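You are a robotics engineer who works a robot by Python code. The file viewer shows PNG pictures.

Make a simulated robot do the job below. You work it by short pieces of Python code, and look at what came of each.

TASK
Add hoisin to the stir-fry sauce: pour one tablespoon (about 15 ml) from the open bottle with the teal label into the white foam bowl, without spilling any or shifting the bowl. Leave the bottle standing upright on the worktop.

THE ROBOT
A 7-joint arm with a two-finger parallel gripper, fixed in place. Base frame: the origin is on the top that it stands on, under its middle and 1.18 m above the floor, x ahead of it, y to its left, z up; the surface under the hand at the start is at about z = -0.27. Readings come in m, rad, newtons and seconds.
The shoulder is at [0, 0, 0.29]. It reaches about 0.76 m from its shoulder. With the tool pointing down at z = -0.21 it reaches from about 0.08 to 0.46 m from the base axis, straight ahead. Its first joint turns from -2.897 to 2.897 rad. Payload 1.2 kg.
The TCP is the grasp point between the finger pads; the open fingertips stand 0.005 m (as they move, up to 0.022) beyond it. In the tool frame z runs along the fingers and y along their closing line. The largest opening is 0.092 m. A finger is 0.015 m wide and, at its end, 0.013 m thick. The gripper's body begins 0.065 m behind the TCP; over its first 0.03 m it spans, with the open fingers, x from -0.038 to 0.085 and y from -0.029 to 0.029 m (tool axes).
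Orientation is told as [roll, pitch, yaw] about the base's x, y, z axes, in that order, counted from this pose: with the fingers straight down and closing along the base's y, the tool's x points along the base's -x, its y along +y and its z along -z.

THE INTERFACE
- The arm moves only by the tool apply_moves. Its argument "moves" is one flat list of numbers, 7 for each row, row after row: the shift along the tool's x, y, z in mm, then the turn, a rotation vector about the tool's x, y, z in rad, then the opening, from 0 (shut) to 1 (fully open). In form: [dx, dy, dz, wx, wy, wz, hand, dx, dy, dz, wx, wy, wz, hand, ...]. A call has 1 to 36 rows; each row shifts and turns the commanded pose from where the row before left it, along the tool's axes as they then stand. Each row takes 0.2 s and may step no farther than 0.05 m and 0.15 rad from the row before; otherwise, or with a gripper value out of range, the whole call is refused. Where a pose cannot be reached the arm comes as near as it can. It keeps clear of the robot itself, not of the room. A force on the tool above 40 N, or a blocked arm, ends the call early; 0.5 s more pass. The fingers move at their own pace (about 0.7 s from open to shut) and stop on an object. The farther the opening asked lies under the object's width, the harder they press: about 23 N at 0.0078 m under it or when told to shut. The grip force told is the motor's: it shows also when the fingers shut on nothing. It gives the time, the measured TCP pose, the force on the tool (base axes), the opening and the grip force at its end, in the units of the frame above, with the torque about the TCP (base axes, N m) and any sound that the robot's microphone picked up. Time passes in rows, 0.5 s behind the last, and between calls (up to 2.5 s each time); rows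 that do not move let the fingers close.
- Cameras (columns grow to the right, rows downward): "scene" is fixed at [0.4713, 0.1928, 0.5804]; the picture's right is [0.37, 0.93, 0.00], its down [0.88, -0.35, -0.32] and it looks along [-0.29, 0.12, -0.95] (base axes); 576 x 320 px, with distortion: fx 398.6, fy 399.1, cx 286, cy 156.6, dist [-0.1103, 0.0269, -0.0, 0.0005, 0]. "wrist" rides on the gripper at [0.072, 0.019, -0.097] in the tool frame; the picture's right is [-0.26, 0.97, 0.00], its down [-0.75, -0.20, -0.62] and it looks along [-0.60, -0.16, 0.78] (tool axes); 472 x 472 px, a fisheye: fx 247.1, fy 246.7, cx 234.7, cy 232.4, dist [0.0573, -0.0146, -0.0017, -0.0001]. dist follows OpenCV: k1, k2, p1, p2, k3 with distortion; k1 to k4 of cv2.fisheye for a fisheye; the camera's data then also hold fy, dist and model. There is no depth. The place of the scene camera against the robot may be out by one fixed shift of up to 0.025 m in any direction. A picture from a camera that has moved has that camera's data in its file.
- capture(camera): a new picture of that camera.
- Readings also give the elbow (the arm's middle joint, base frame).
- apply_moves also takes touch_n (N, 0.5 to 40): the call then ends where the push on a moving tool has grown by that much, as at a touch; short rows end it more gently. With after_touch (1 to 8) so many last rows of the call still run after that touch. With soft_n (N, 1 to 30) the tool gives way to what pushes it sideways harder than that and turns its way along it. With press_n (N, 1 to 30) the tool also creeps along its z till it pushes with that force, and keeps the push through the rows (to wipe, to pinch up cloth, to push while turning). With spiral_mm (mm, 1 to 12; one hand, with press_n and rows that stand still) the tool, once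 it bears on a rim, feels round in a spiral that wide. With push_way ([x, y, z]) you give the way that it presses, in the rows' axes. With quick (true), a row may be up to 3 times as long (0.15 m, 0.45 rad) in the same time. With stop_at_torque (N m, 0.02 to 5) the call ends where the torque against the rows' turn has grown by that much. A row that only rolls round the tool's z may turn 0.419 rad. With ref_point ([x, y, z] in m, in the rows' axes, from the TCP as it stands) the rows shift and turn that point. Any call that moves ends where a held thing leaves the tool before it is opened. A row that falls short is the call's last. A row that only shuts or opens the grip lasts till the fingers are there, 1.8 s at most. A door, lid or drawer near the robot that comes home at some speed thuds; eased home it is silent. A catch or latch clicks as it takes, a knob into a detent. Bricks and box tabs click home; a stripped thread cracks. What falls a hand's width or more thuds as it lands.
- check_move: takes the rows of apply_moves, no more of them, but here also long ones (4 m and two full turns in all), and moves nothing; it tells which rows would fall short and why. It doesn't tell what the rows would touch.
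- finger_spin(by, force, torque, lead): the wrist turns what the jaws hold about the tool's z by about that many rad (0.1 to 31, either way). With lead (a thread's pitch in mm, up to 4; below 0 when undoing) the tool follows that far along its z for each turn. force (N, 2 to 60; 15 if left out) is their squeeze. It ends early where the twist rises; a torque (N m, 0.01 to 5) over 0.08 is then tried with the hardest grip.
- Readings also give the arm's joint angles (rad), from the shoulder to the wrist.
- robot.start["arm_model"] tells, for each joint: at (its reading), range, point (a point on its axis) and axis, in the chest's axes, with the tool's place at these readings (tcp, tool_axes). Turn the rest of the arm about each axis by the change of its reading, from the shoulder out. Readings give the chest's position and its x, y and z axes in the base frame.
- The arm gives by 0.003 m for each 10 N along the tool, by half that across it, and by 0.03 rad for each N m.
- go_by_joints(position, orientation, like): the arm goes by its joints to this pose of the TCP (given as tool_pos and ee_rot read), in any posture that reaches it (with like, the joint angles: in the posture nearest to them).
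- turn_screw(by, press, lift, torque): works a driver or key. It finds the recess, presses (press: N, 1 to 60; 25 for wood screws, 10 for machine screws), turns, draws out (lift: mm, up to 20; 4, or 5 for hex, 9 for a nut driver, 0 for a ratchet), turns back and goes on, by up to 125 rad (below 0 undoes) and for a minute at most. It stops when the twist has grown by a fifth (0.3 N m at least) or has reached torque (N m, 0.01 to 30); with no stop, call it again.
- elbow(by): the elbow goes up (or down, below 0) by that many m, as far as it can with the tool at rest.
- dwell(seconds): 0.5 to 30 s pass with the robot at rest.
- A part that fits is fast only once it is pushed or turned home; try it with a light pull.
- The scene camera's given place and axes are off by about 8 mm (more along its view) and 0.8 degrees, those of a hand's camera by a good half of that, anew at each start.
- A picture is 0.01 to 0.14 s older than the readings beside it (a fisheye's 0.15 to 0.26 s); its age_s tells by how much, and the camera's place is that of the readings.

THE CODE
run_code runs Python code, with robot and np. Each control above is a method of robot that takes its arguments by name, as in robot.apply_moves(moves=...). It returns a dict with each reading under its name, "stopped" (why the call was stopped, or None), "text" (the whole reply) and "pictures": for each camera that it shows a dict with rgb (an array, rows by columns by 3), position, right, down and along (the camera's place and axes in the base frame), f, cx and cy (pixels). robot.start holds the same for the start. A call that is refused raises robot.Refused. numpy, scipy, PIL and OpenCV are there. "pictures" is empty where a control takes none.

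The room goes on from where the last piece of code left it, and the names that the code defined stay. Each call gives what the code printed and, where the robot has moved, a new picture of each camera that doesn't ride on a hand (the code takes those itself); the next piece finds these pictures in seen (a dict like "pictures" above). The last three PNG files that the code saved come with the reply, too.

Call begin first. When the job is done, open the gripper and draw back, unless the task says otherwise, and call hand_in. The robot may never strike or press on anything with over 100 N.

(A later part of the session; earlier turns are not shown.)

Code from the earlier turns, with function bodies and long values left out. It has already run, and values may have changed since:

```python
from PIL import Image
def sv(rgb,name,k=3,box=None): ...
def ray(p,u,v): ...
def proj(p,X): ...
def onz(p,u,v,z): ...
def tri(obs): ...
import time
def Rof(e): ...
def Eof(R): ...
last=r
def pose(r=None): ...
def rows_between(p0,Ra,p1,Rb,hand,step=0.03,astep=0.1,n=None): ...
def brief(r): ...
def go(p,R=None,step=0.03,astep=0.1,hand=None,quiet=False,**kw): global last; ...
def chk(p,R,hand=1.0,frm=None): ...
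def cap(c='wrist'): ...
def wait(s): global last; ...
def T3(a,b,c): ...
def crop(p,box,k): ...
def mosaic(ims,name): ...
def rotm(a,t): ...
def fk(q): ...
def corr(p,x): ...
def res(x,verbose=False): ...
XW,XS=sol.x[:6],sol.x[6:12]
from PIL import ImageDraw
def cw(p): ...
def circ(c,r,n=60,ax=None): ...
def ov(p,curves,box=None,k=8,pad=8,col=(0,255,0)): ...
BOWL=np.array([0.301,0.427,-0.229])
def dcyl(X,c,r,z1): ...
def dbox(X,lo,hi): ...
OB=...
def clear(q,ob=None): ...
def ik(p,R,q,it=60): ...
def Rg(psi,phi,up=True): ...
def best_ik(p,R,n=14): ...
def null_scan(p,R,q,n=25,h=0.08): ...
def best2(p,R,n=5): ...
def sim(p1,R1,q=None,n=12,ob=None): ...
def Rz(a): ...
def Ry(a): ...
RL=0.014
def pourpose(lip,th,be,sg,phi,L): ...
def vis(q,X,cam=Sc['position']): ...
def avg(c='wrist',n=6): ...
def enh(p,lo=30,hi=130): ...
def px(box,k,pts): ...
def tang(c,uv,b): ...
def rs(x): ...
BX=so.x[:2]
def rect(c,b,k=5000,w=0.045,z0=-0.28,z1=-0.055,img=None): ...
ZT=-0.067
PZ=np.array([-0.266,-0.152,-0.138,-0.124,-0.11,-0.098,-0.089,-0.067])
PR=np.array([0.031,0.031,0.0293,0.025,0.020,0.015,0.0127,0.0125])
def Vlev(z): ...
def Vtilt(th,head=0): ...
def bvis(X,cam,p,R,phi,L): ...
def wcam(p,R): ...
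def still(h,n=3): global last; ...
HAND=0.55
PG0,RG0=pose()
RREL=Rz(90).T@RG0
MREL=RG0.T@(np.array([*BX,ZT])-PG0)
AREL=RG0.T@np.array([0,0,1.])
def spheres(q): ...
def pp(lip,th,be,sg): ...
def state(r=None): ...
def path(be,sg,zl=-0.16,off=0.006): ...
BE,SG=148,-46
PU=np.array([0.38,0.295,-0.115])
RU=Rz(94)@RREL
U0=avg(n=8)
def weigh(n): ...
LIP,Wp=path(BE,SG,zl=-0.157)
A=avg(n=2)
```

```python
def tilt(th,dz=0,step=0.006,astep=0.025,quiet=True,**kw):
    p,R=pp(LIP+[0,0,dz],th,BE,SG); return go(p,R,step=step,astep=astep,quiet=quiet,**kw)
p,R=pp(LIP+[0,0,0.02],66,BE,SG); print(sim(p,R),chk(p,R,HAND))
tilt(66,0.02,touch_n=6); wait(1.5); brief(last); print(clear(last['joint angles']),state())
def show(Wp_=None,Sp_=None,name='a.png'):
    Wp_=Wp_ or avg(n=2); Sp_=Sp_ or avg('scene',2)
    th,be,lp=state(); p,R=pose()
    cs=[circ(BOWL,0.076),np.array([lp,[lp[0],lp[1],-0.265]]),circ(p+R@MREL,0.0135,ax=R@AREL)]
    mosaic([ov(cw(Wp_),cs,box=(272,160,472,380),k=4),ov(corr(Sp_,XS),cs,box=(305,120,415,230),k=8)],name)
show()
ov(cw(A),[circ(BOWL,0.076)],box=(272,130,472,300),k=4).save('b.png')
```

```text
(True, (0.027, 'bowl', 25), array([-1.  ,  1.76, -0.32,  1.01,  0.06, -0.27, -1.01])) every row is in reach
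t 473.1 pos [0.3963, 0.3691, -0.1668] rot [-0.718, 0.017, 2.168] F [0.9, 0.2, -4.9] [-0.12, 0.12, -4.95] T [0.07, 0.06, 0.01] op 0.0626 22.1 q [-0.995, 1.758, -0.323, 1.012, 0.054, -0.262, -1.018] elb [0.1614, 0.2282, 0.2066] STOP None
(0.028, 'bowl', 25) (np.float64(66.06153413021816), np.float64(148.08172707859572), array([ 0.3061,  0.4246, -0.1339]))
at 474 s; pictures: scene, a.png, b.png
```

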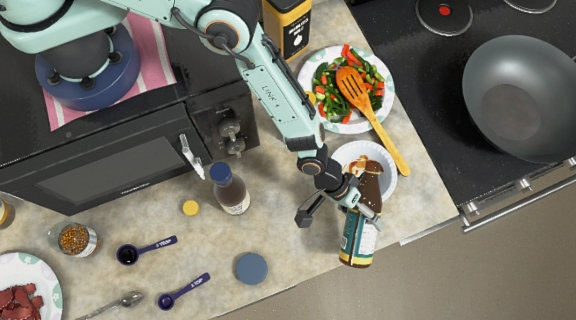

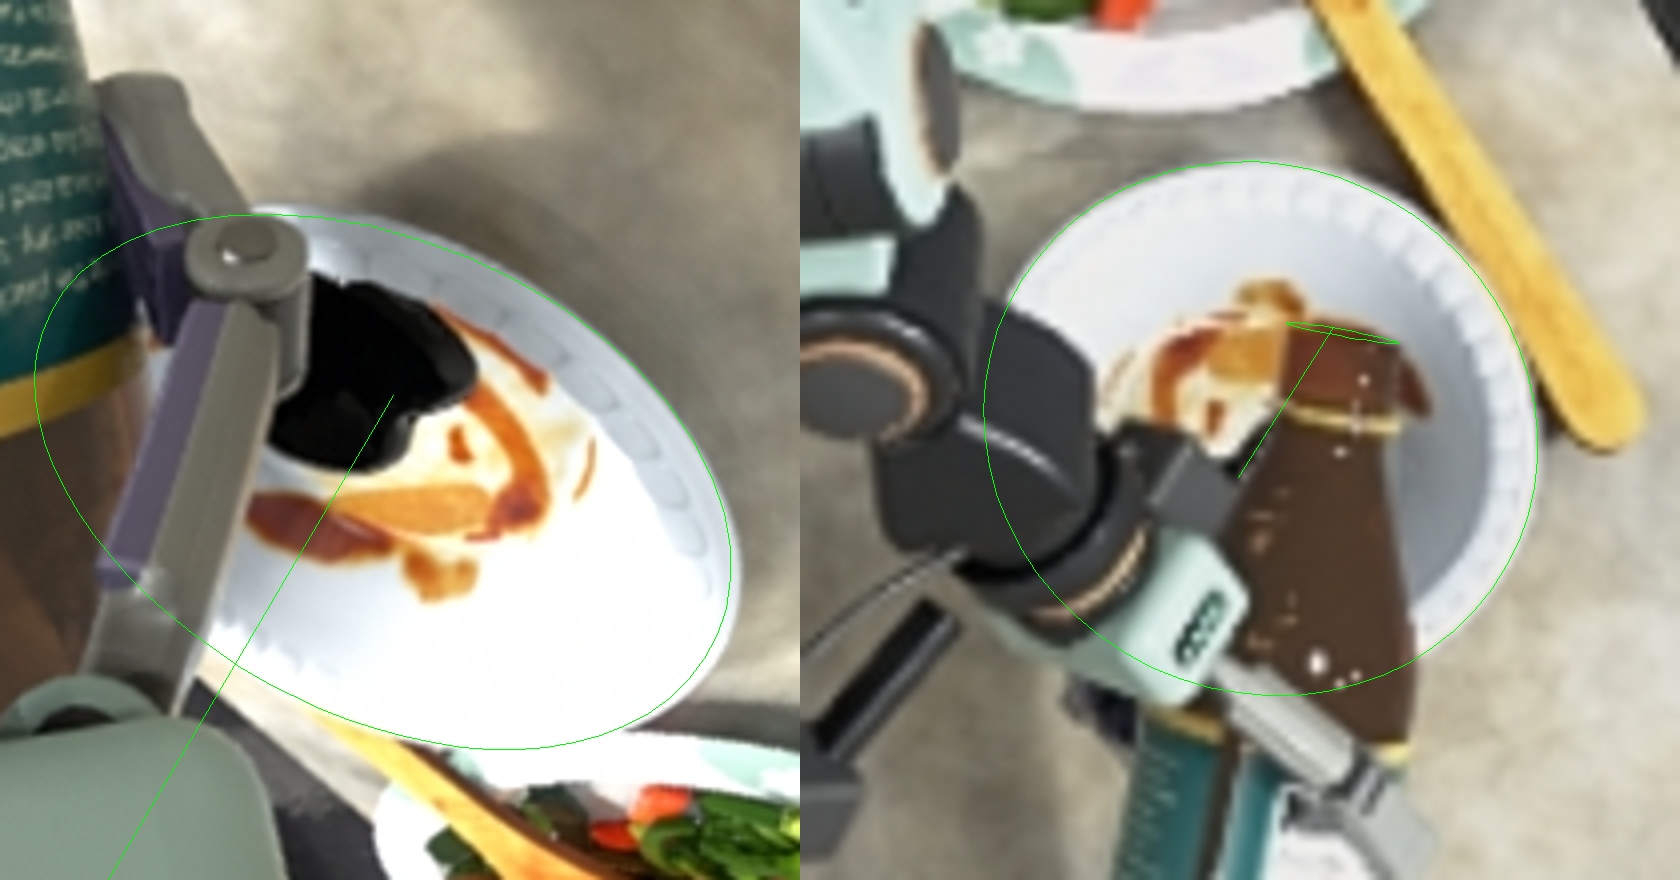

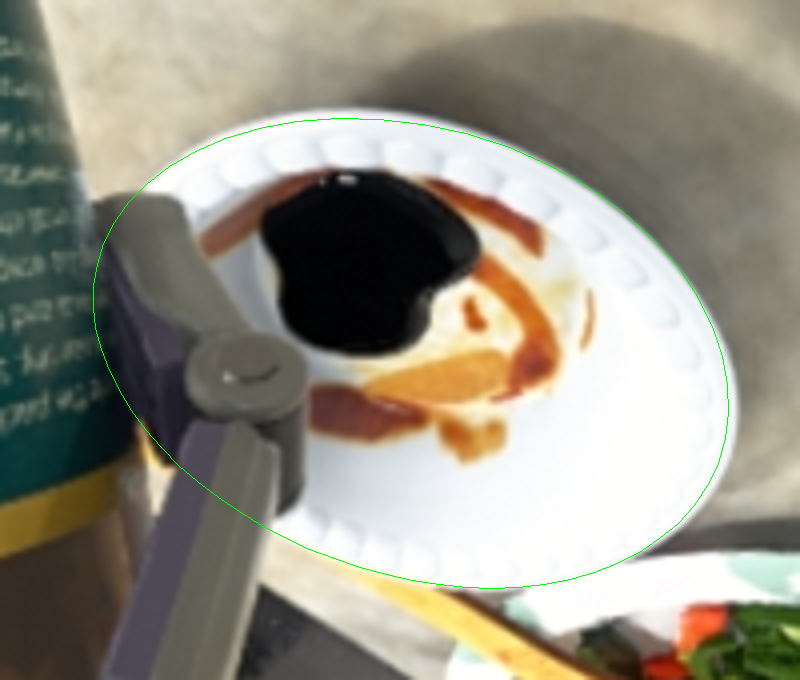

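```python
tilt(70,0.004,touch_n=6); wait(2); brief(last); print(clear(last['joint angles']),state())
B0=avg(n=3); SB0=avg('scene',3); show(B0,SB0)
w70=weigh(3)
B1=avg(n=3); mosaic([crop(B0,(272,160,472,380),4),crop(B1,(272,160,472,380),4)],'b.png')
```

```text
t 479.7 pos [0.3971, 0.3674, -0.18] rot [-0.741, 0.082, 2.168] F [0.4, 0.7, -4.5] [0.16, -0.11, -4.94] T [0.05, 0.1, 0.0] op 0.0626 21.8 q [-1.016, 1.824, -0.323, 0.932, 0.138, -0.229, -1.011] elb [0.1497, 0.2283, 0.1875] STOP None
(0.023, 'table', 27) (np.float64(69.99995622997685), np.float64(148.02555441204743), array([ 0.3052,  0.4241, -0.1544]))
Traceback (most recent call last):
  File "code26", line 4, in <module>
    w70=weigh(3)
  File "code23", line 11, in weigh
    for i in range(n): wait(30); v.append(last['mean force'][2])
                       ~~~~^^^^
  File "code3", line 40, in wait
    last=robot.dwell(seconds=s); return last
Refused: the controller broke the call off; the robot may have moved
at 507 s; pictures: scene, a.png
```

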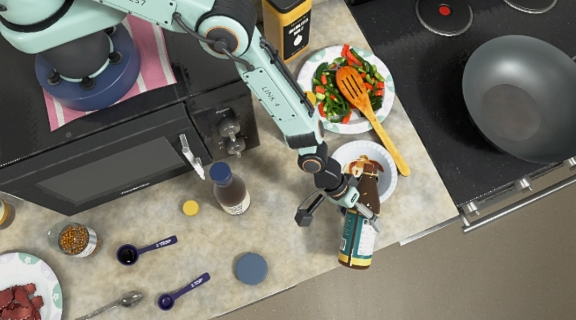

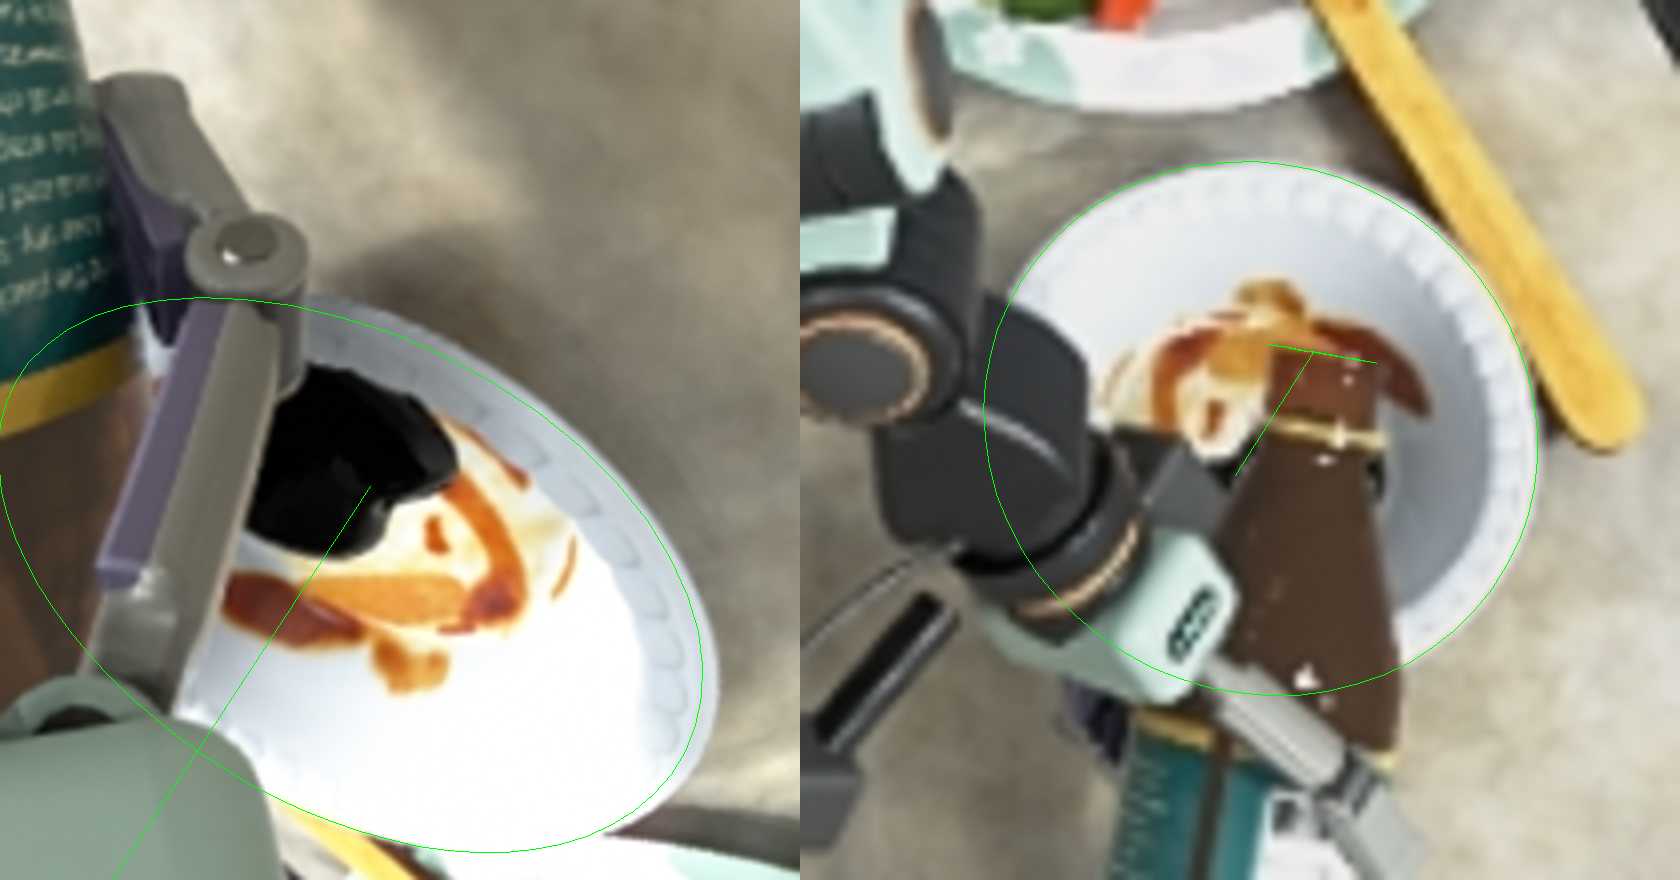

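```python
t=time.time(); wait(1); print(last['text'],time.time()-t); print(state())
B1=avg(n=3); mosaic([crop(B0,(272,160,472,380),4),crop(B1,(272,160,472,380),4)],'b.png')
mosaic([crop(U0,(100,0,380,360),2.5),crop(B1,(100,0,380,360),2.5)],'a.png')
```

```text
time_s: 510.4
tool_pos: [0.3971, 0.3674, -0.18]
ee_rot: [-0.741, 0.082, 2.168]
force: [-1.2, 0.0, -4.7]
mean force: [0.12, 0.23, -4.81]
ft_torque: [0.02, 0.06, 0.0]
opening: 0.0626
gripper_force: 21.6
joint angles: [-1.016, 1.824, -0.323, 0.932, 0.138, -0.229, -1.011]
elbow: [0.1497, 0.2283, 0.1875]
chest position: [-0.0003, 0.0001, 0.29]
chest axes: [[1.0, 0.0, -0.0001], [0.0, 1.0, -0.0001], [0.0001, 0.0001, 1.0]] 58.92987775802612
(np.float64(69.99995622997685), np.float64(148.02555441204743), array([ 0.3052,  0.4241, -0.1544]))
at 511 s; pictures: scene, b.png, a.png
```

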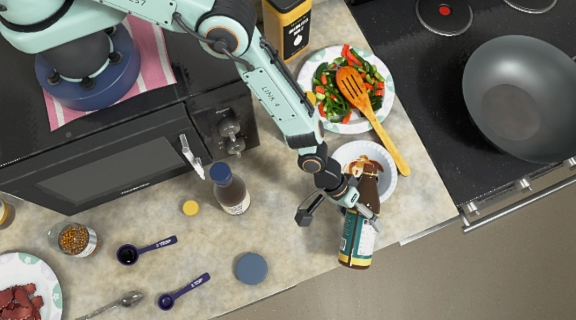

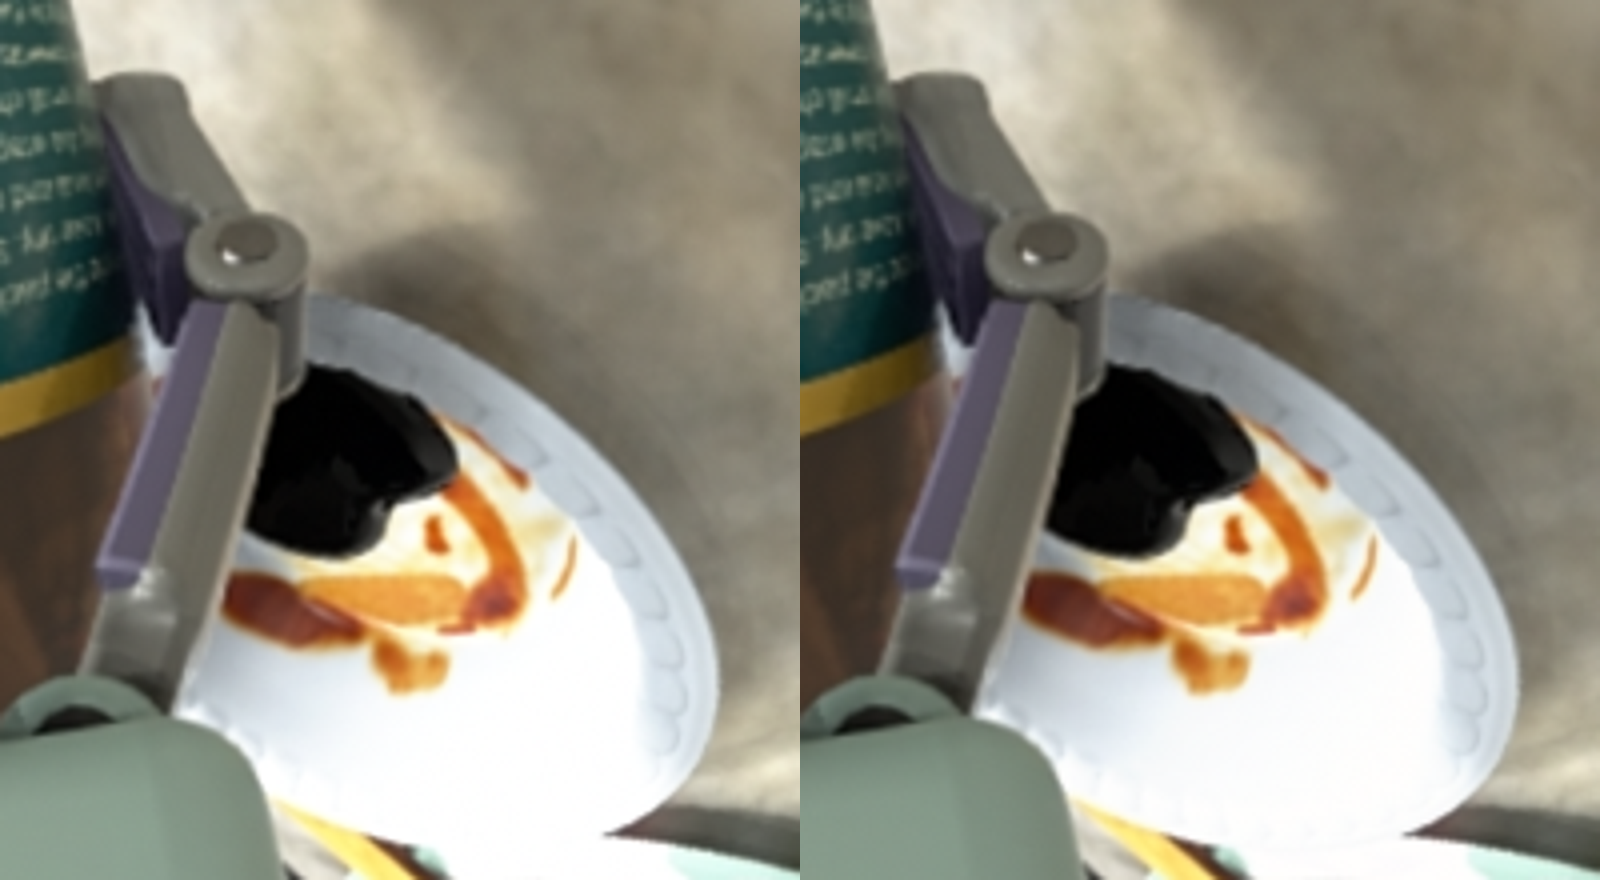

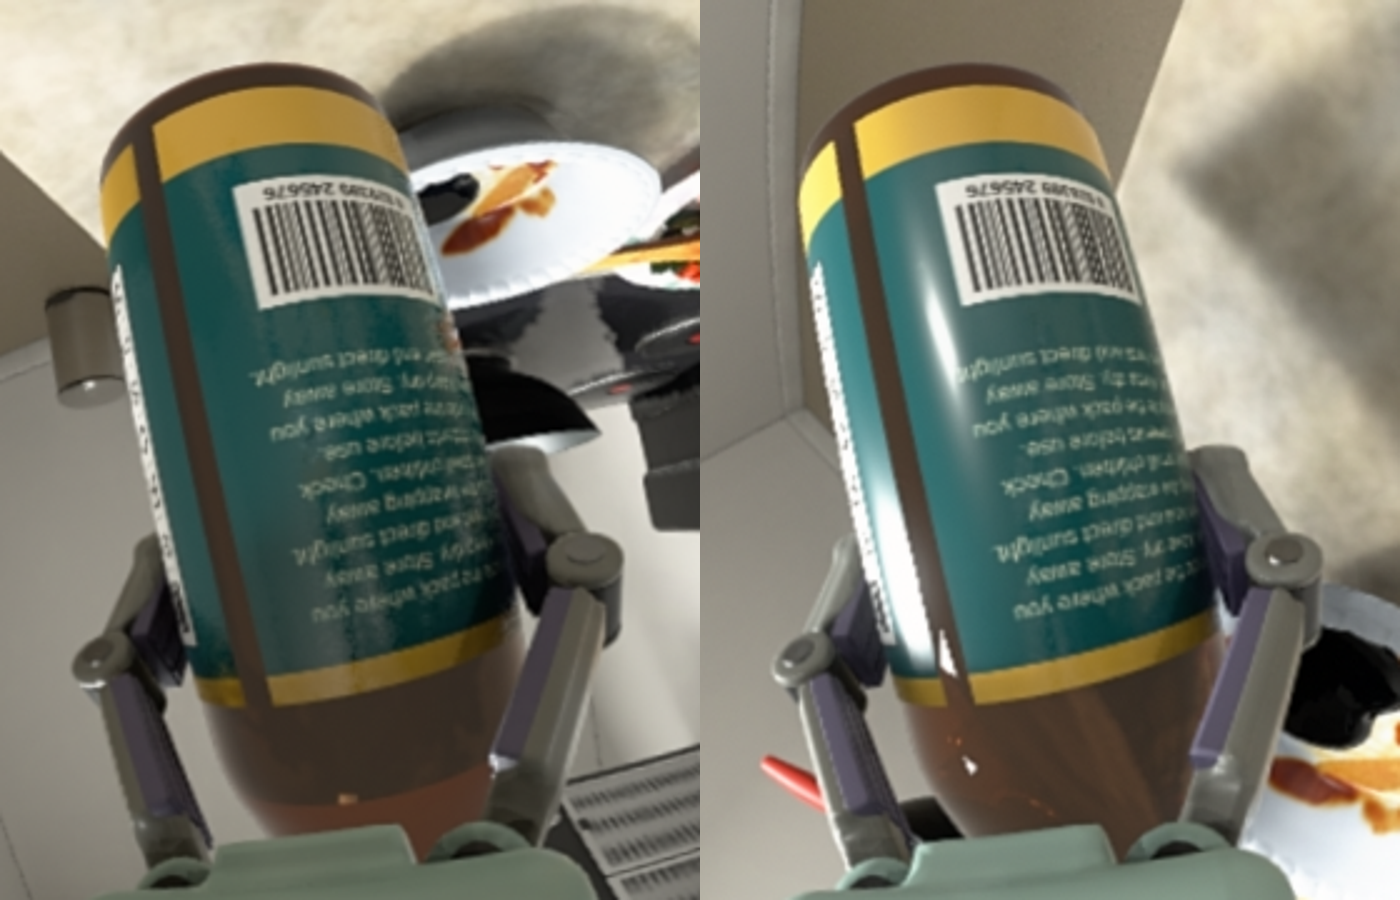

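```python
Rb=Rz(BE)@Ry(73); _,R73=pp(LIP,73,BE,SG)
AXT=R73.T@Rb[:,1]; LIPT=MREL+RL*(R73.T@Rb[:,0]); print(AXT,LIPT)
CUR=70.0
def to(th,n=None,hold=0):
    global last,CUR
    d=np.radians(th-CUR); n=n or max(1,int(np.ceil(abs(th-CUR)/1.5)))
    m=[0,0,0,*(AXT*d/n),HAND]*n+[0,0,0,0,0,0,HAND]*hold
    CUR=th
    last=robot.apply_moves(moves=[float(x) for x in m],ref_point=[float(x) for x in LIPT]); return last
def dark(P):
    th,be,lp=state(); c=cw(P); g=P['rgb'].astype(float)[...,0]
    uv=proj(c,[[lp[0],lp[1],z] for z in np.linspace(-0.208,-0.216,4)]); o=[]
    for u,v in uv: o.append(int(g[int(round(v)),int(round(u))-3:int(round(u))+14].min()))
    return o
BOXW=(290,230,460,380)
def lab(P,txt,k=3,box=BOXW):
    im=crop(P,box,k); ImageDraw.Draw(im).text((im.width-170,5),txt,fill=(255,0,0)); return im
def grid(ims,name,nc=3):
    w_,h_=ims[0].size; m=Image.new('RGB',(w_*min(nc,len(ims)),h_*((len(ims)+nc-1)//nc)))
    for i,im in enumerate(ims): m.paste(im,((i%nc)*w_,(i//nc)*h_))
    m.save(name)
print(dark(B1))
FR=[]
def snap():
    P=cap(); d=dark(P); th=state()[0]; FR.append((P,'t=%.1f th=%.2f'%(last['time_s'],th))); print(FR[-1][1],d,'wall %.0f'%(time.time()-t0)); return min(d)
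t0=time.time()
try:
    for th in (72,73,74):
        to(th,hold=6)
        if snap()<110: break
finally:
    to(70,n=2)
snap(); brief(last); print(state())
grid([lab(*f) for f in FR],'a.png')
```

```text
[ 0.4043  0.6936 -0.5962] [-0.0961  0.0099 -0.0546]
[189, 189, 188, 188]
t=515.4 th=71.80 [185, 186, 185, 186] wall 102
t=517.2 th=72.94 [195, 199, 191, 142] wall 147
t=519.0 th=73.65 [176, 177, 125, 114] wall 196
t=520.1 th=69.95 [200, 200, 202, 198] wall 217
t 520.1 pos [0.3983, 0.3685, -0.1798] rot [-0.741, 0.081, 2.165] F [0.0, -0.2, -5.3] None T [0.08, 0.07, 0.0] op 0.0626 21.6 q [-1.018, 1.824, -0.323, 0.934, 0.14, -0.23, -1.009] elb [0.1539, 0.2253, 0.1923] STOP None
(np.float64(69.94753795547963), np.float64(147.86209876592287), array([ 0.3066,  0.4254, -0.1541]))
at 520 s; pictures: scene, a.png
```

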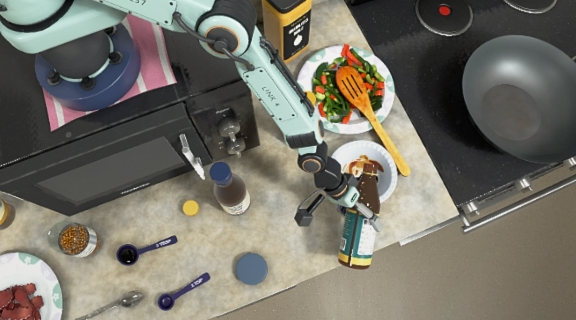

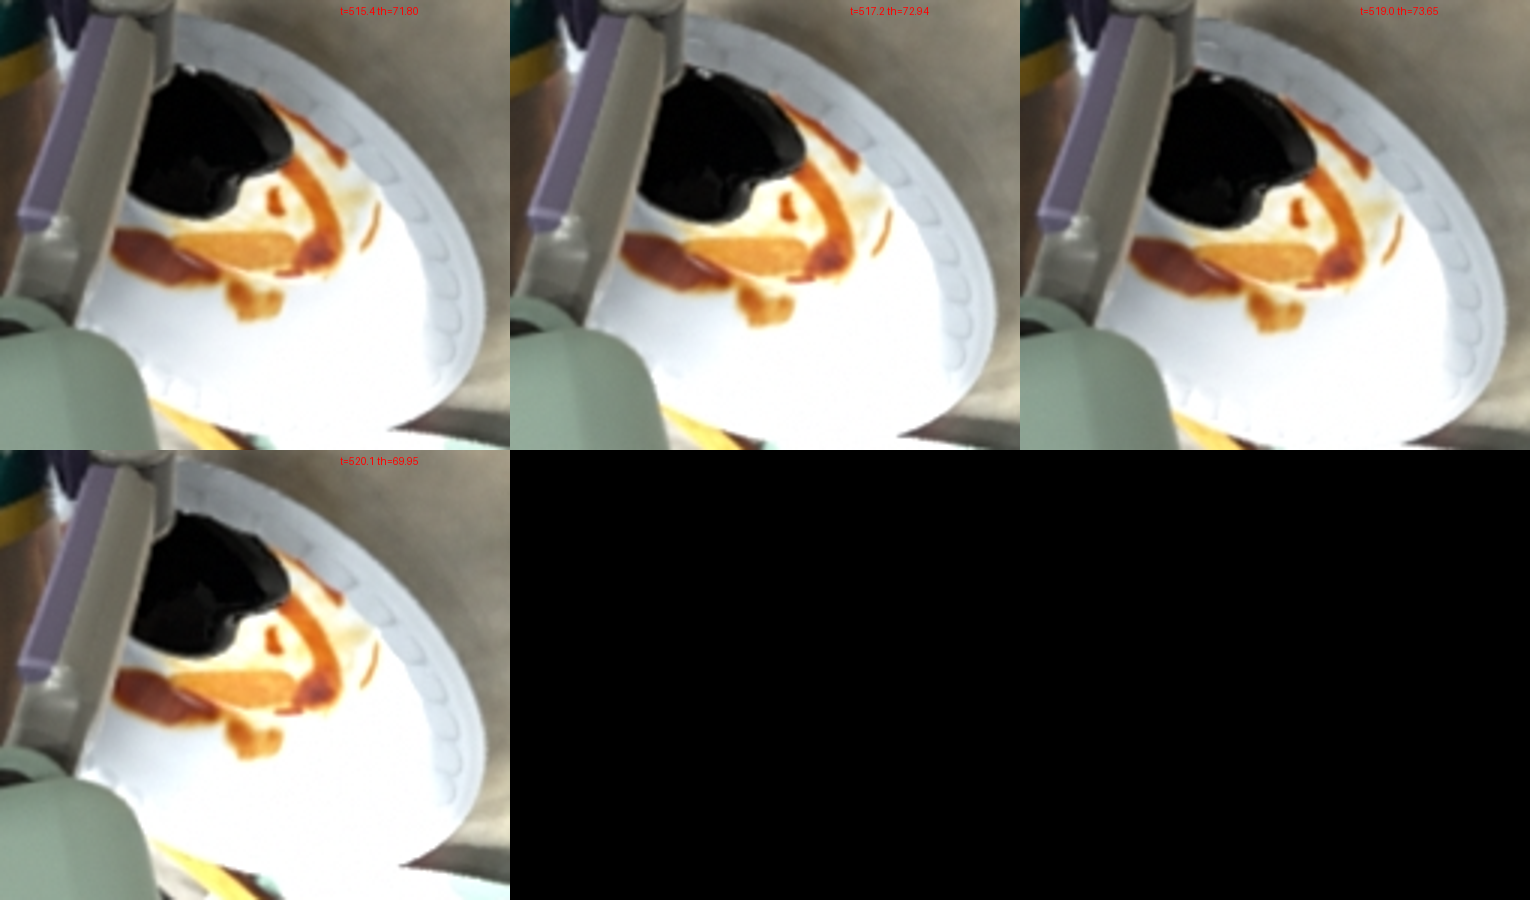

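```python
def dark(P):
    g=P['rgb'].astype(float)[...,0]
    return [int(g[v,321:347].min()) for v in (335,337,339)]
print([dark(f[0]) for f in FR])
FR=[];t0=time.time()
try:
    for th in (75,76,77):
        to(th,hold=4); 
        if snap()<120: break
        to(th,hold=2)
        if snap()<120: break
finally:
    to(70,n=2)
snap(); brief(last); print(state())
grid([lab(*f) for f in FR],'a.png')
```

```text
[[171, 179, 185], [175, 179, 190], [163, 165, 165], [203, 201, 207]]
t=524.6 th=74.93 [177, 181, 182] wall 109
t=525.6 th=74.93 [163, 168, 169] wall 128
t=526.9 th=75.82 [151, 153, 156] wall 150
t=527.8 th=75.82 [186, 188, 190] wall 170
t=529.2 th=77.09 [159, 163, 165] wall 192
t=530.2 th=77.09 [177, 180, 182] wall 209
t=531.3 th=69.77 [179, 177, 180] wall 236
t 531.3 pos [0.3972, 0.3669, -0.1811] rot [-0.738, 0.079, 2.169] F [0.5, -0.6, -4.5] None T [0.07, 0.05, -0.03] op 0.0626 22.1 q [-1.016, 1.824, -0.325, 0.93, 0.134, -0.227, -1.011] elb [0.1516, 0.2255, 0.1906] STOP None
(np.float64(69.77356889630154), np.float64(148.0370015078291), array([ 0.3054,  0.4235, -0.1551]))
at 532 s; pictures: scene, a.png
```

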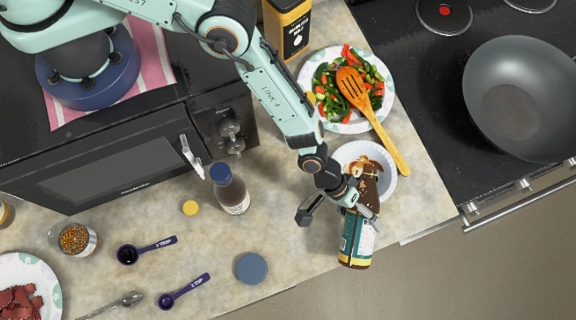

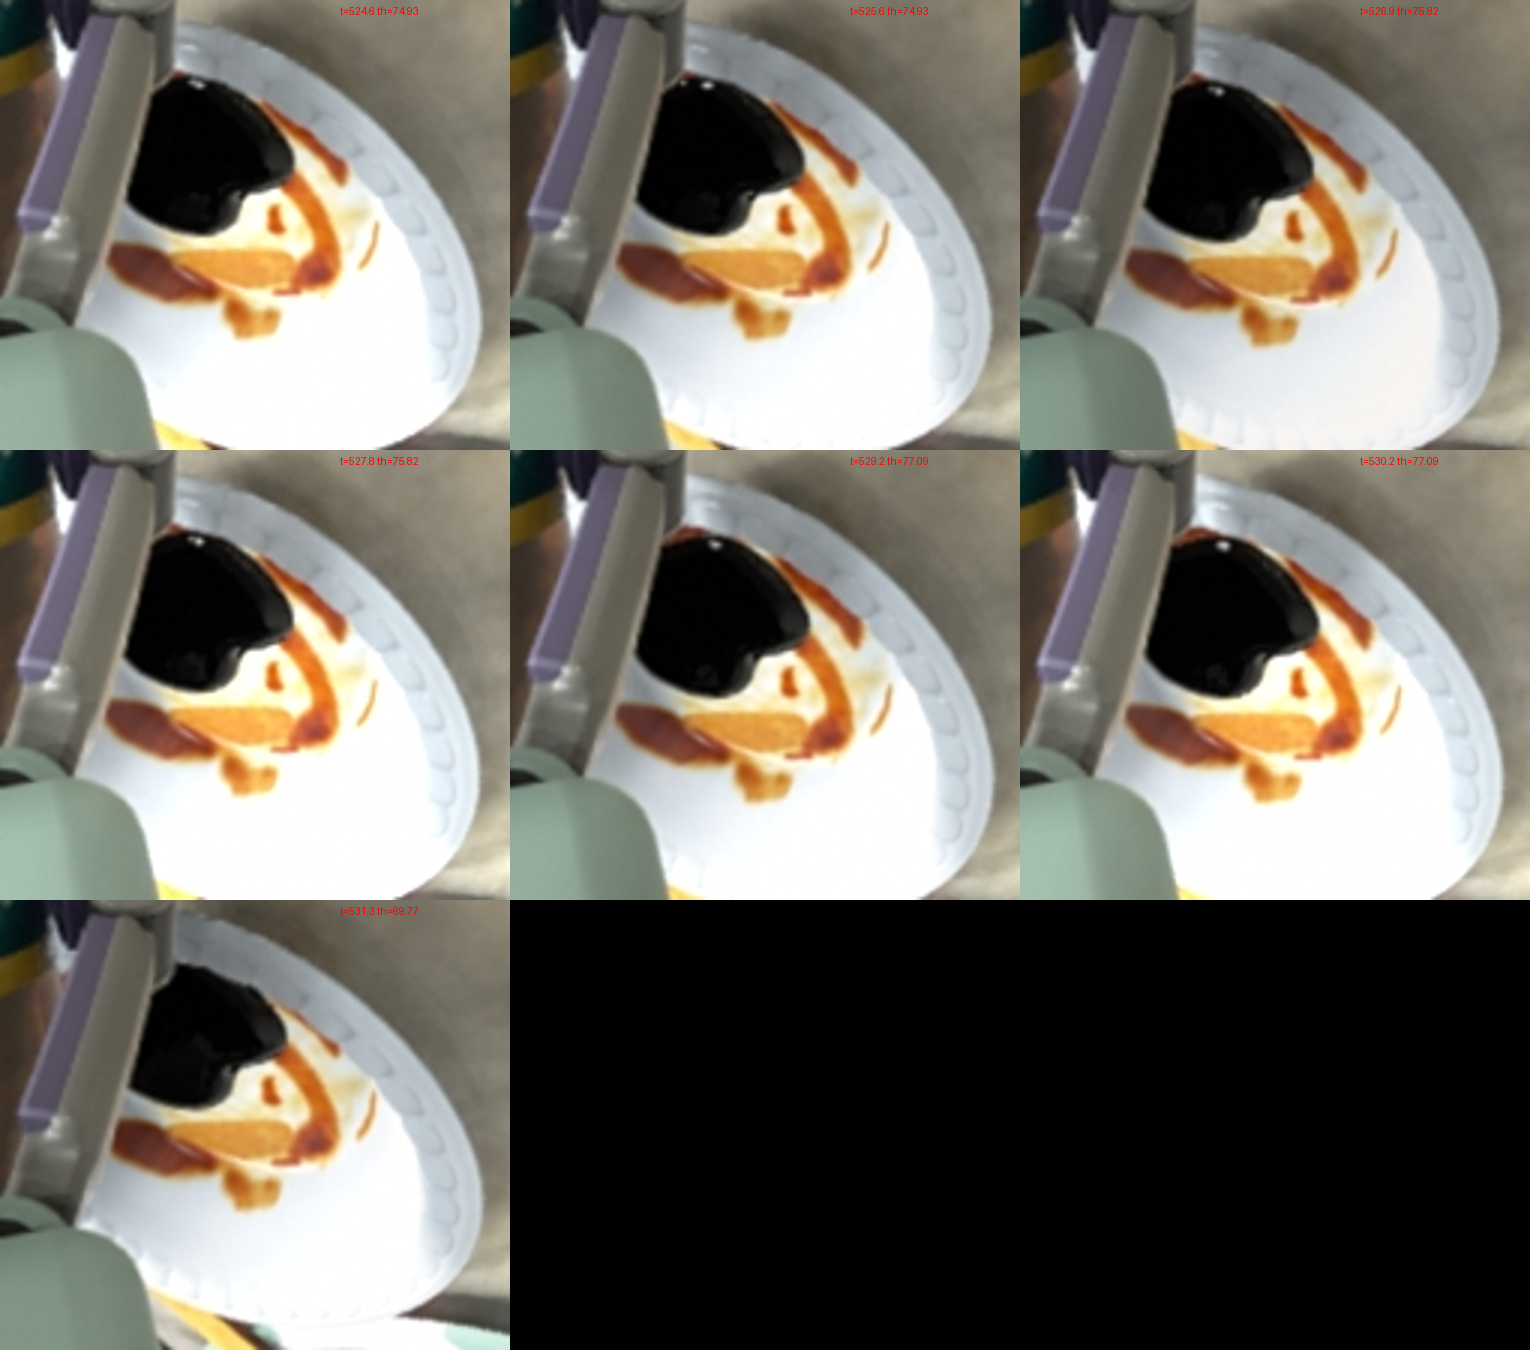

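```python
for th in (80,84,88): print(th,sim(*pp(LIP+[0,0,0.003],th,BE,SG),ob={k:v for k,v in OB.items() if k in('yelcap','yelbody','mw')}))
def dark(P):
    g=P['rgb'].astype(float)[...,0]
    return [int(g[v,321:340].min()) for v in (336,338,339)]
FR=[];SF=[];t0=time.time()
try:
    for th in (78,79,80):
        to(th,hold=4); 
        if snap()<105: break
        to(th,hold=2)
        if snap()<105: break
        SF.append(cap('scene'))
finally:
    to(70,n=3)
snap(); brief(last); print(state())
grid([lab(*f) for f in FR],'a.png')
if SF: mosaic([crop(x,(340,140,400,210),8) for x in SF],'b.png')
```

```text
80 (True, (0.027, 'yelcap', 12), array([-1.1 ,  1.81, -0.34,  0.99,  0.32, -0.22, -1.  ]))
84 (True, (0.02, 'yelcap', 12), array([-1.14,  1.81, -0.34,  0.99,  0.39, -0.2 , -0.99]))
88 (True, (0.014, 'yelcap', 12), array([-1.17,  1.82, -0.35,  0.99,  0.46, -0.18, -1.  ]))
t=536.3 th=78.07 [152, 156, 155] wall 46
t=537.3 th=78.07 [170, 174, 173] wall 58
t=538.8 th=78.90 [163, 167, 167] wall 83
t=539.7 th=78.90 [139, 142, 142] wall 97
t=541.2 th=79.71 [151, 154, 154] wall 117
t=542.2 th=79.71 [164, 169, 169] wall 130
t=543.9 th=70.02 [192, 196, 199] wall 166
t 543.9 pos [0.3981, 0.3668, -0.1805] rot [-0.742, 0.082, 2.167] F [-0.5, -0.2, -4.8] None T [0.04, 0.08, 0.02] op 0.0626 21.7 q [-1.016, 1.822, -0.326, 0.939, 0.134, -0.236, -1.007] elb [0.1542, 0.2291, 0.1909] STOP None
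(np.float64(70.02301835810486), np.float64(147.99195323187996), array([ 0.3062,  0.4235, -0.155 ]))
at 544 s; pictures: scene, a.png, b.png
```

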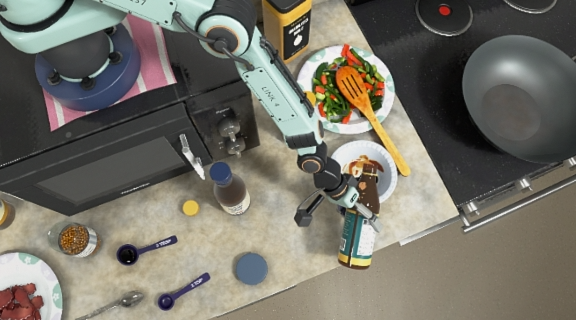

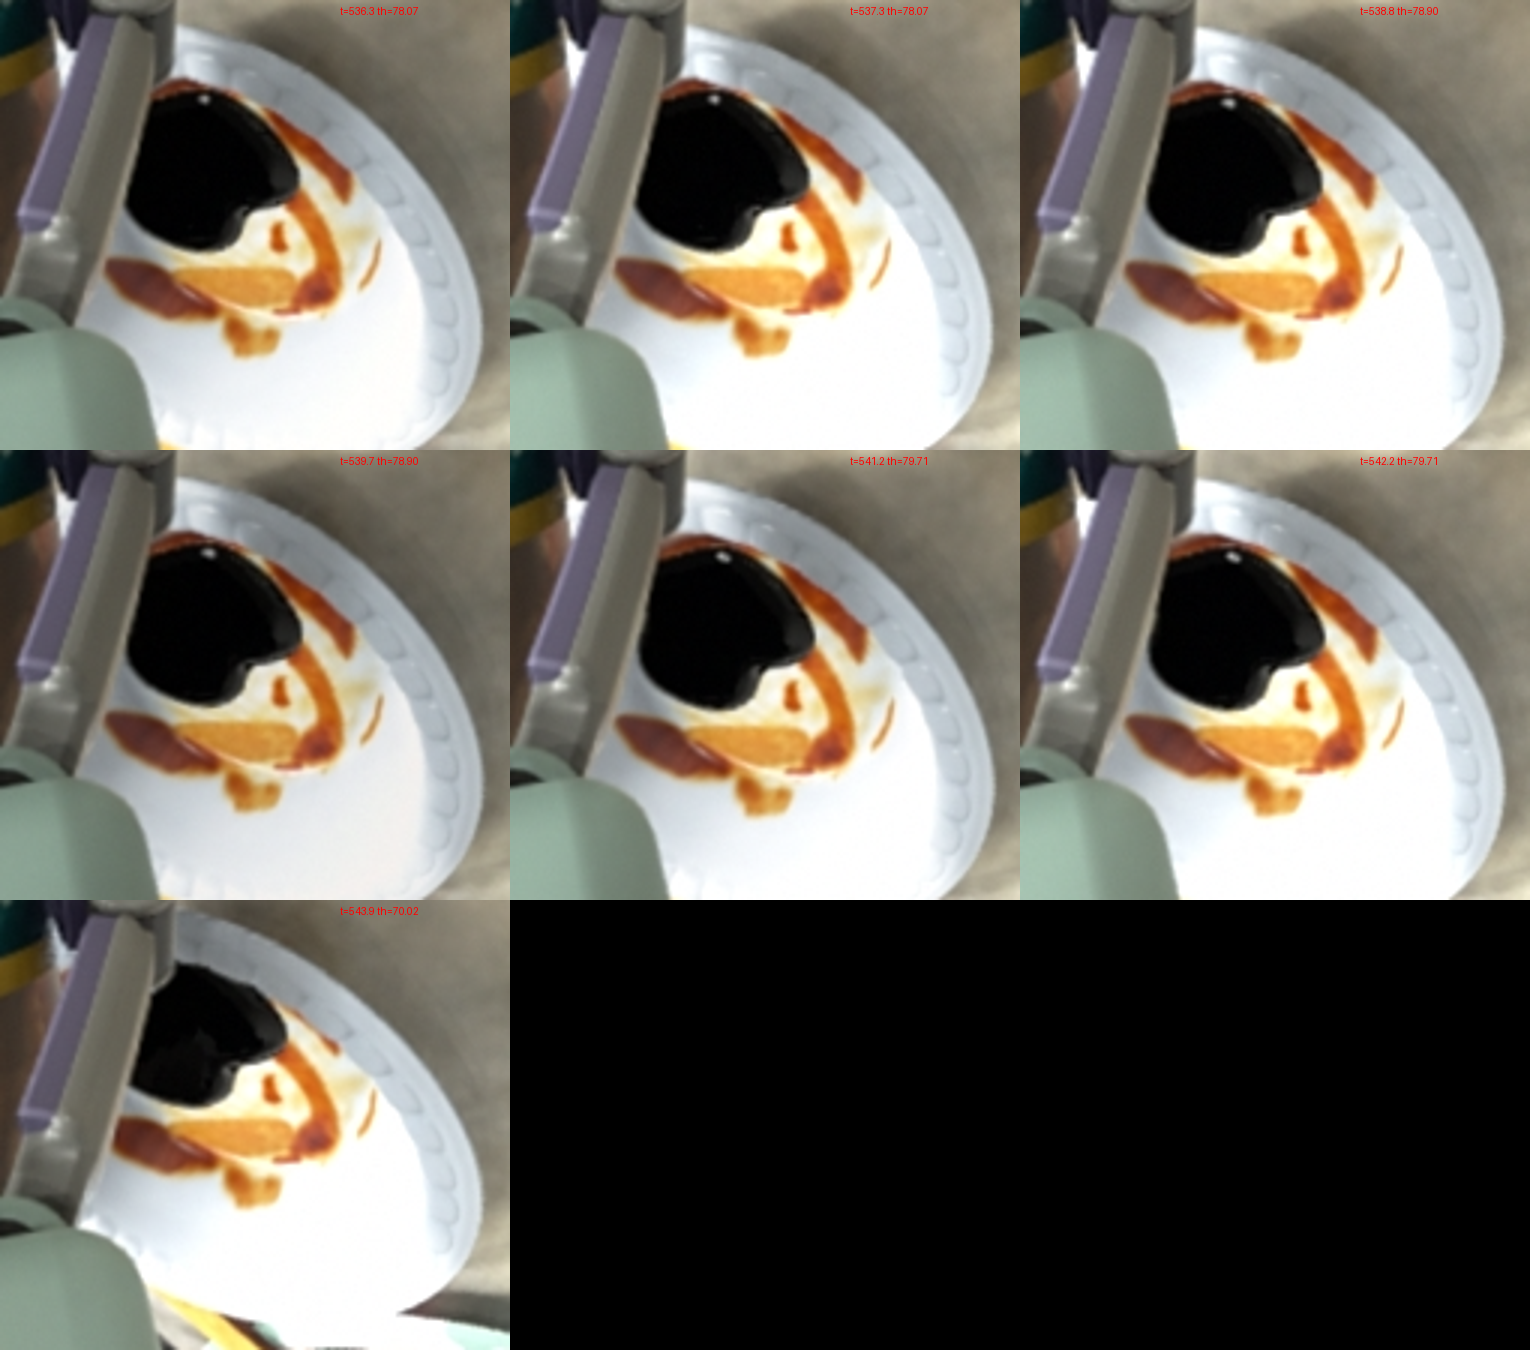

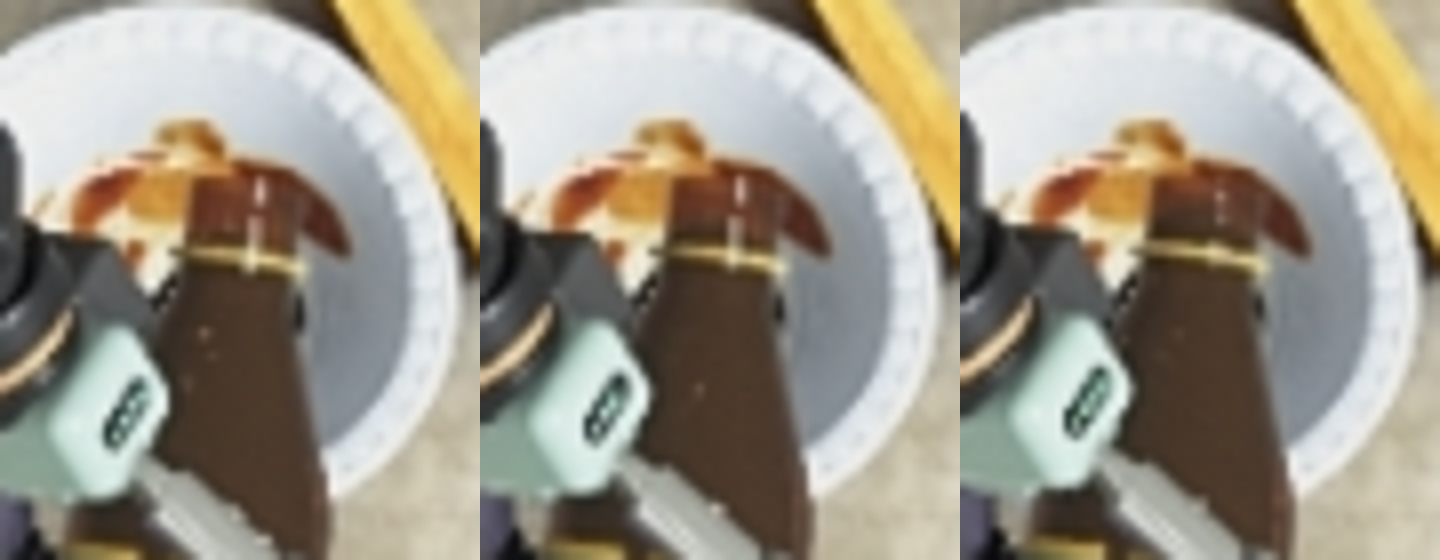

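```python
def dark(P):
    g=P['rgb'].astype(float)[...,0]; ref=g[350:360,350:365].mean()
    return [int(g[v,321:335].min()*220/ref) for v in (337,338,339)]
print([dark(f[0]) for f in FR])
def seq(steps,back=70,thr=115,stop=True):
    global FR,SF,t0
    FR=[];SF=[];t0=time.time()
    try:
        for th,h in steps:
            to(th,hold=h); d=snap()
            if stop and d<thr: print('stream seen'); break
            SF.append((cap('scene'),FR[-1][1]))
    finally:
        if back: to(back,n=3)
    snap(); SF.append((cap('scene'),FR[-1][1])); brief(last); print(state())
    grid([lab(*f) for f in FR],'a.png')
    grid([lab(f[0],f[1],7,(340,145,395,195)) for f in SF],'b.png',4)
seq([(80,4),(81,3),(81,3),(81,3),(82,3),(82,3),(82,3)])
```

```text
[[148, 151, 150], [149, 152, 151], [146, 148, 148], [145, 147, 147], [148, 148, 148], [149, 150, 150], [166, 169, 172]]
t=549.1 th=80.00 [147, 149, 148] wall 76
t=550.5 th=80.78 [147, 148, 147] wall 117
t=551.8 th=80.78 [148, 149, 148] wall 154
t=553.2 th=80.78 [147, 149, 149] wall 197
t=554.5 th=81.64 [145, 147, 146] wall 211
t=555.4 th=81.64 [146, 148, 148] wall 218
t=556.3 th=81.64 [145, 147, 148] wall 226
t=557.4 th=69.83 [160, 161, 164] wall 251
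t 557.4 pos [0.3978, 0.3679, -0.18] rot [-0.736, 0.081, 2.166] F [0.1, -0.1, -4.7] None T [0.05, 0.04, 0.04] op 0.0626 22.7 q [-1.018, 1.824, -0.326, 0.934, 0.134, -0.227, -1.007] elb [0.1518, 0.228, 0.1891] STOP None
(np.float64(69.832504275855), np.float64(147.8005252802638), array([ 0.3062,  0.4249, -0.1541]))
at 558 s; pictures: scene, a.png, b.png
```

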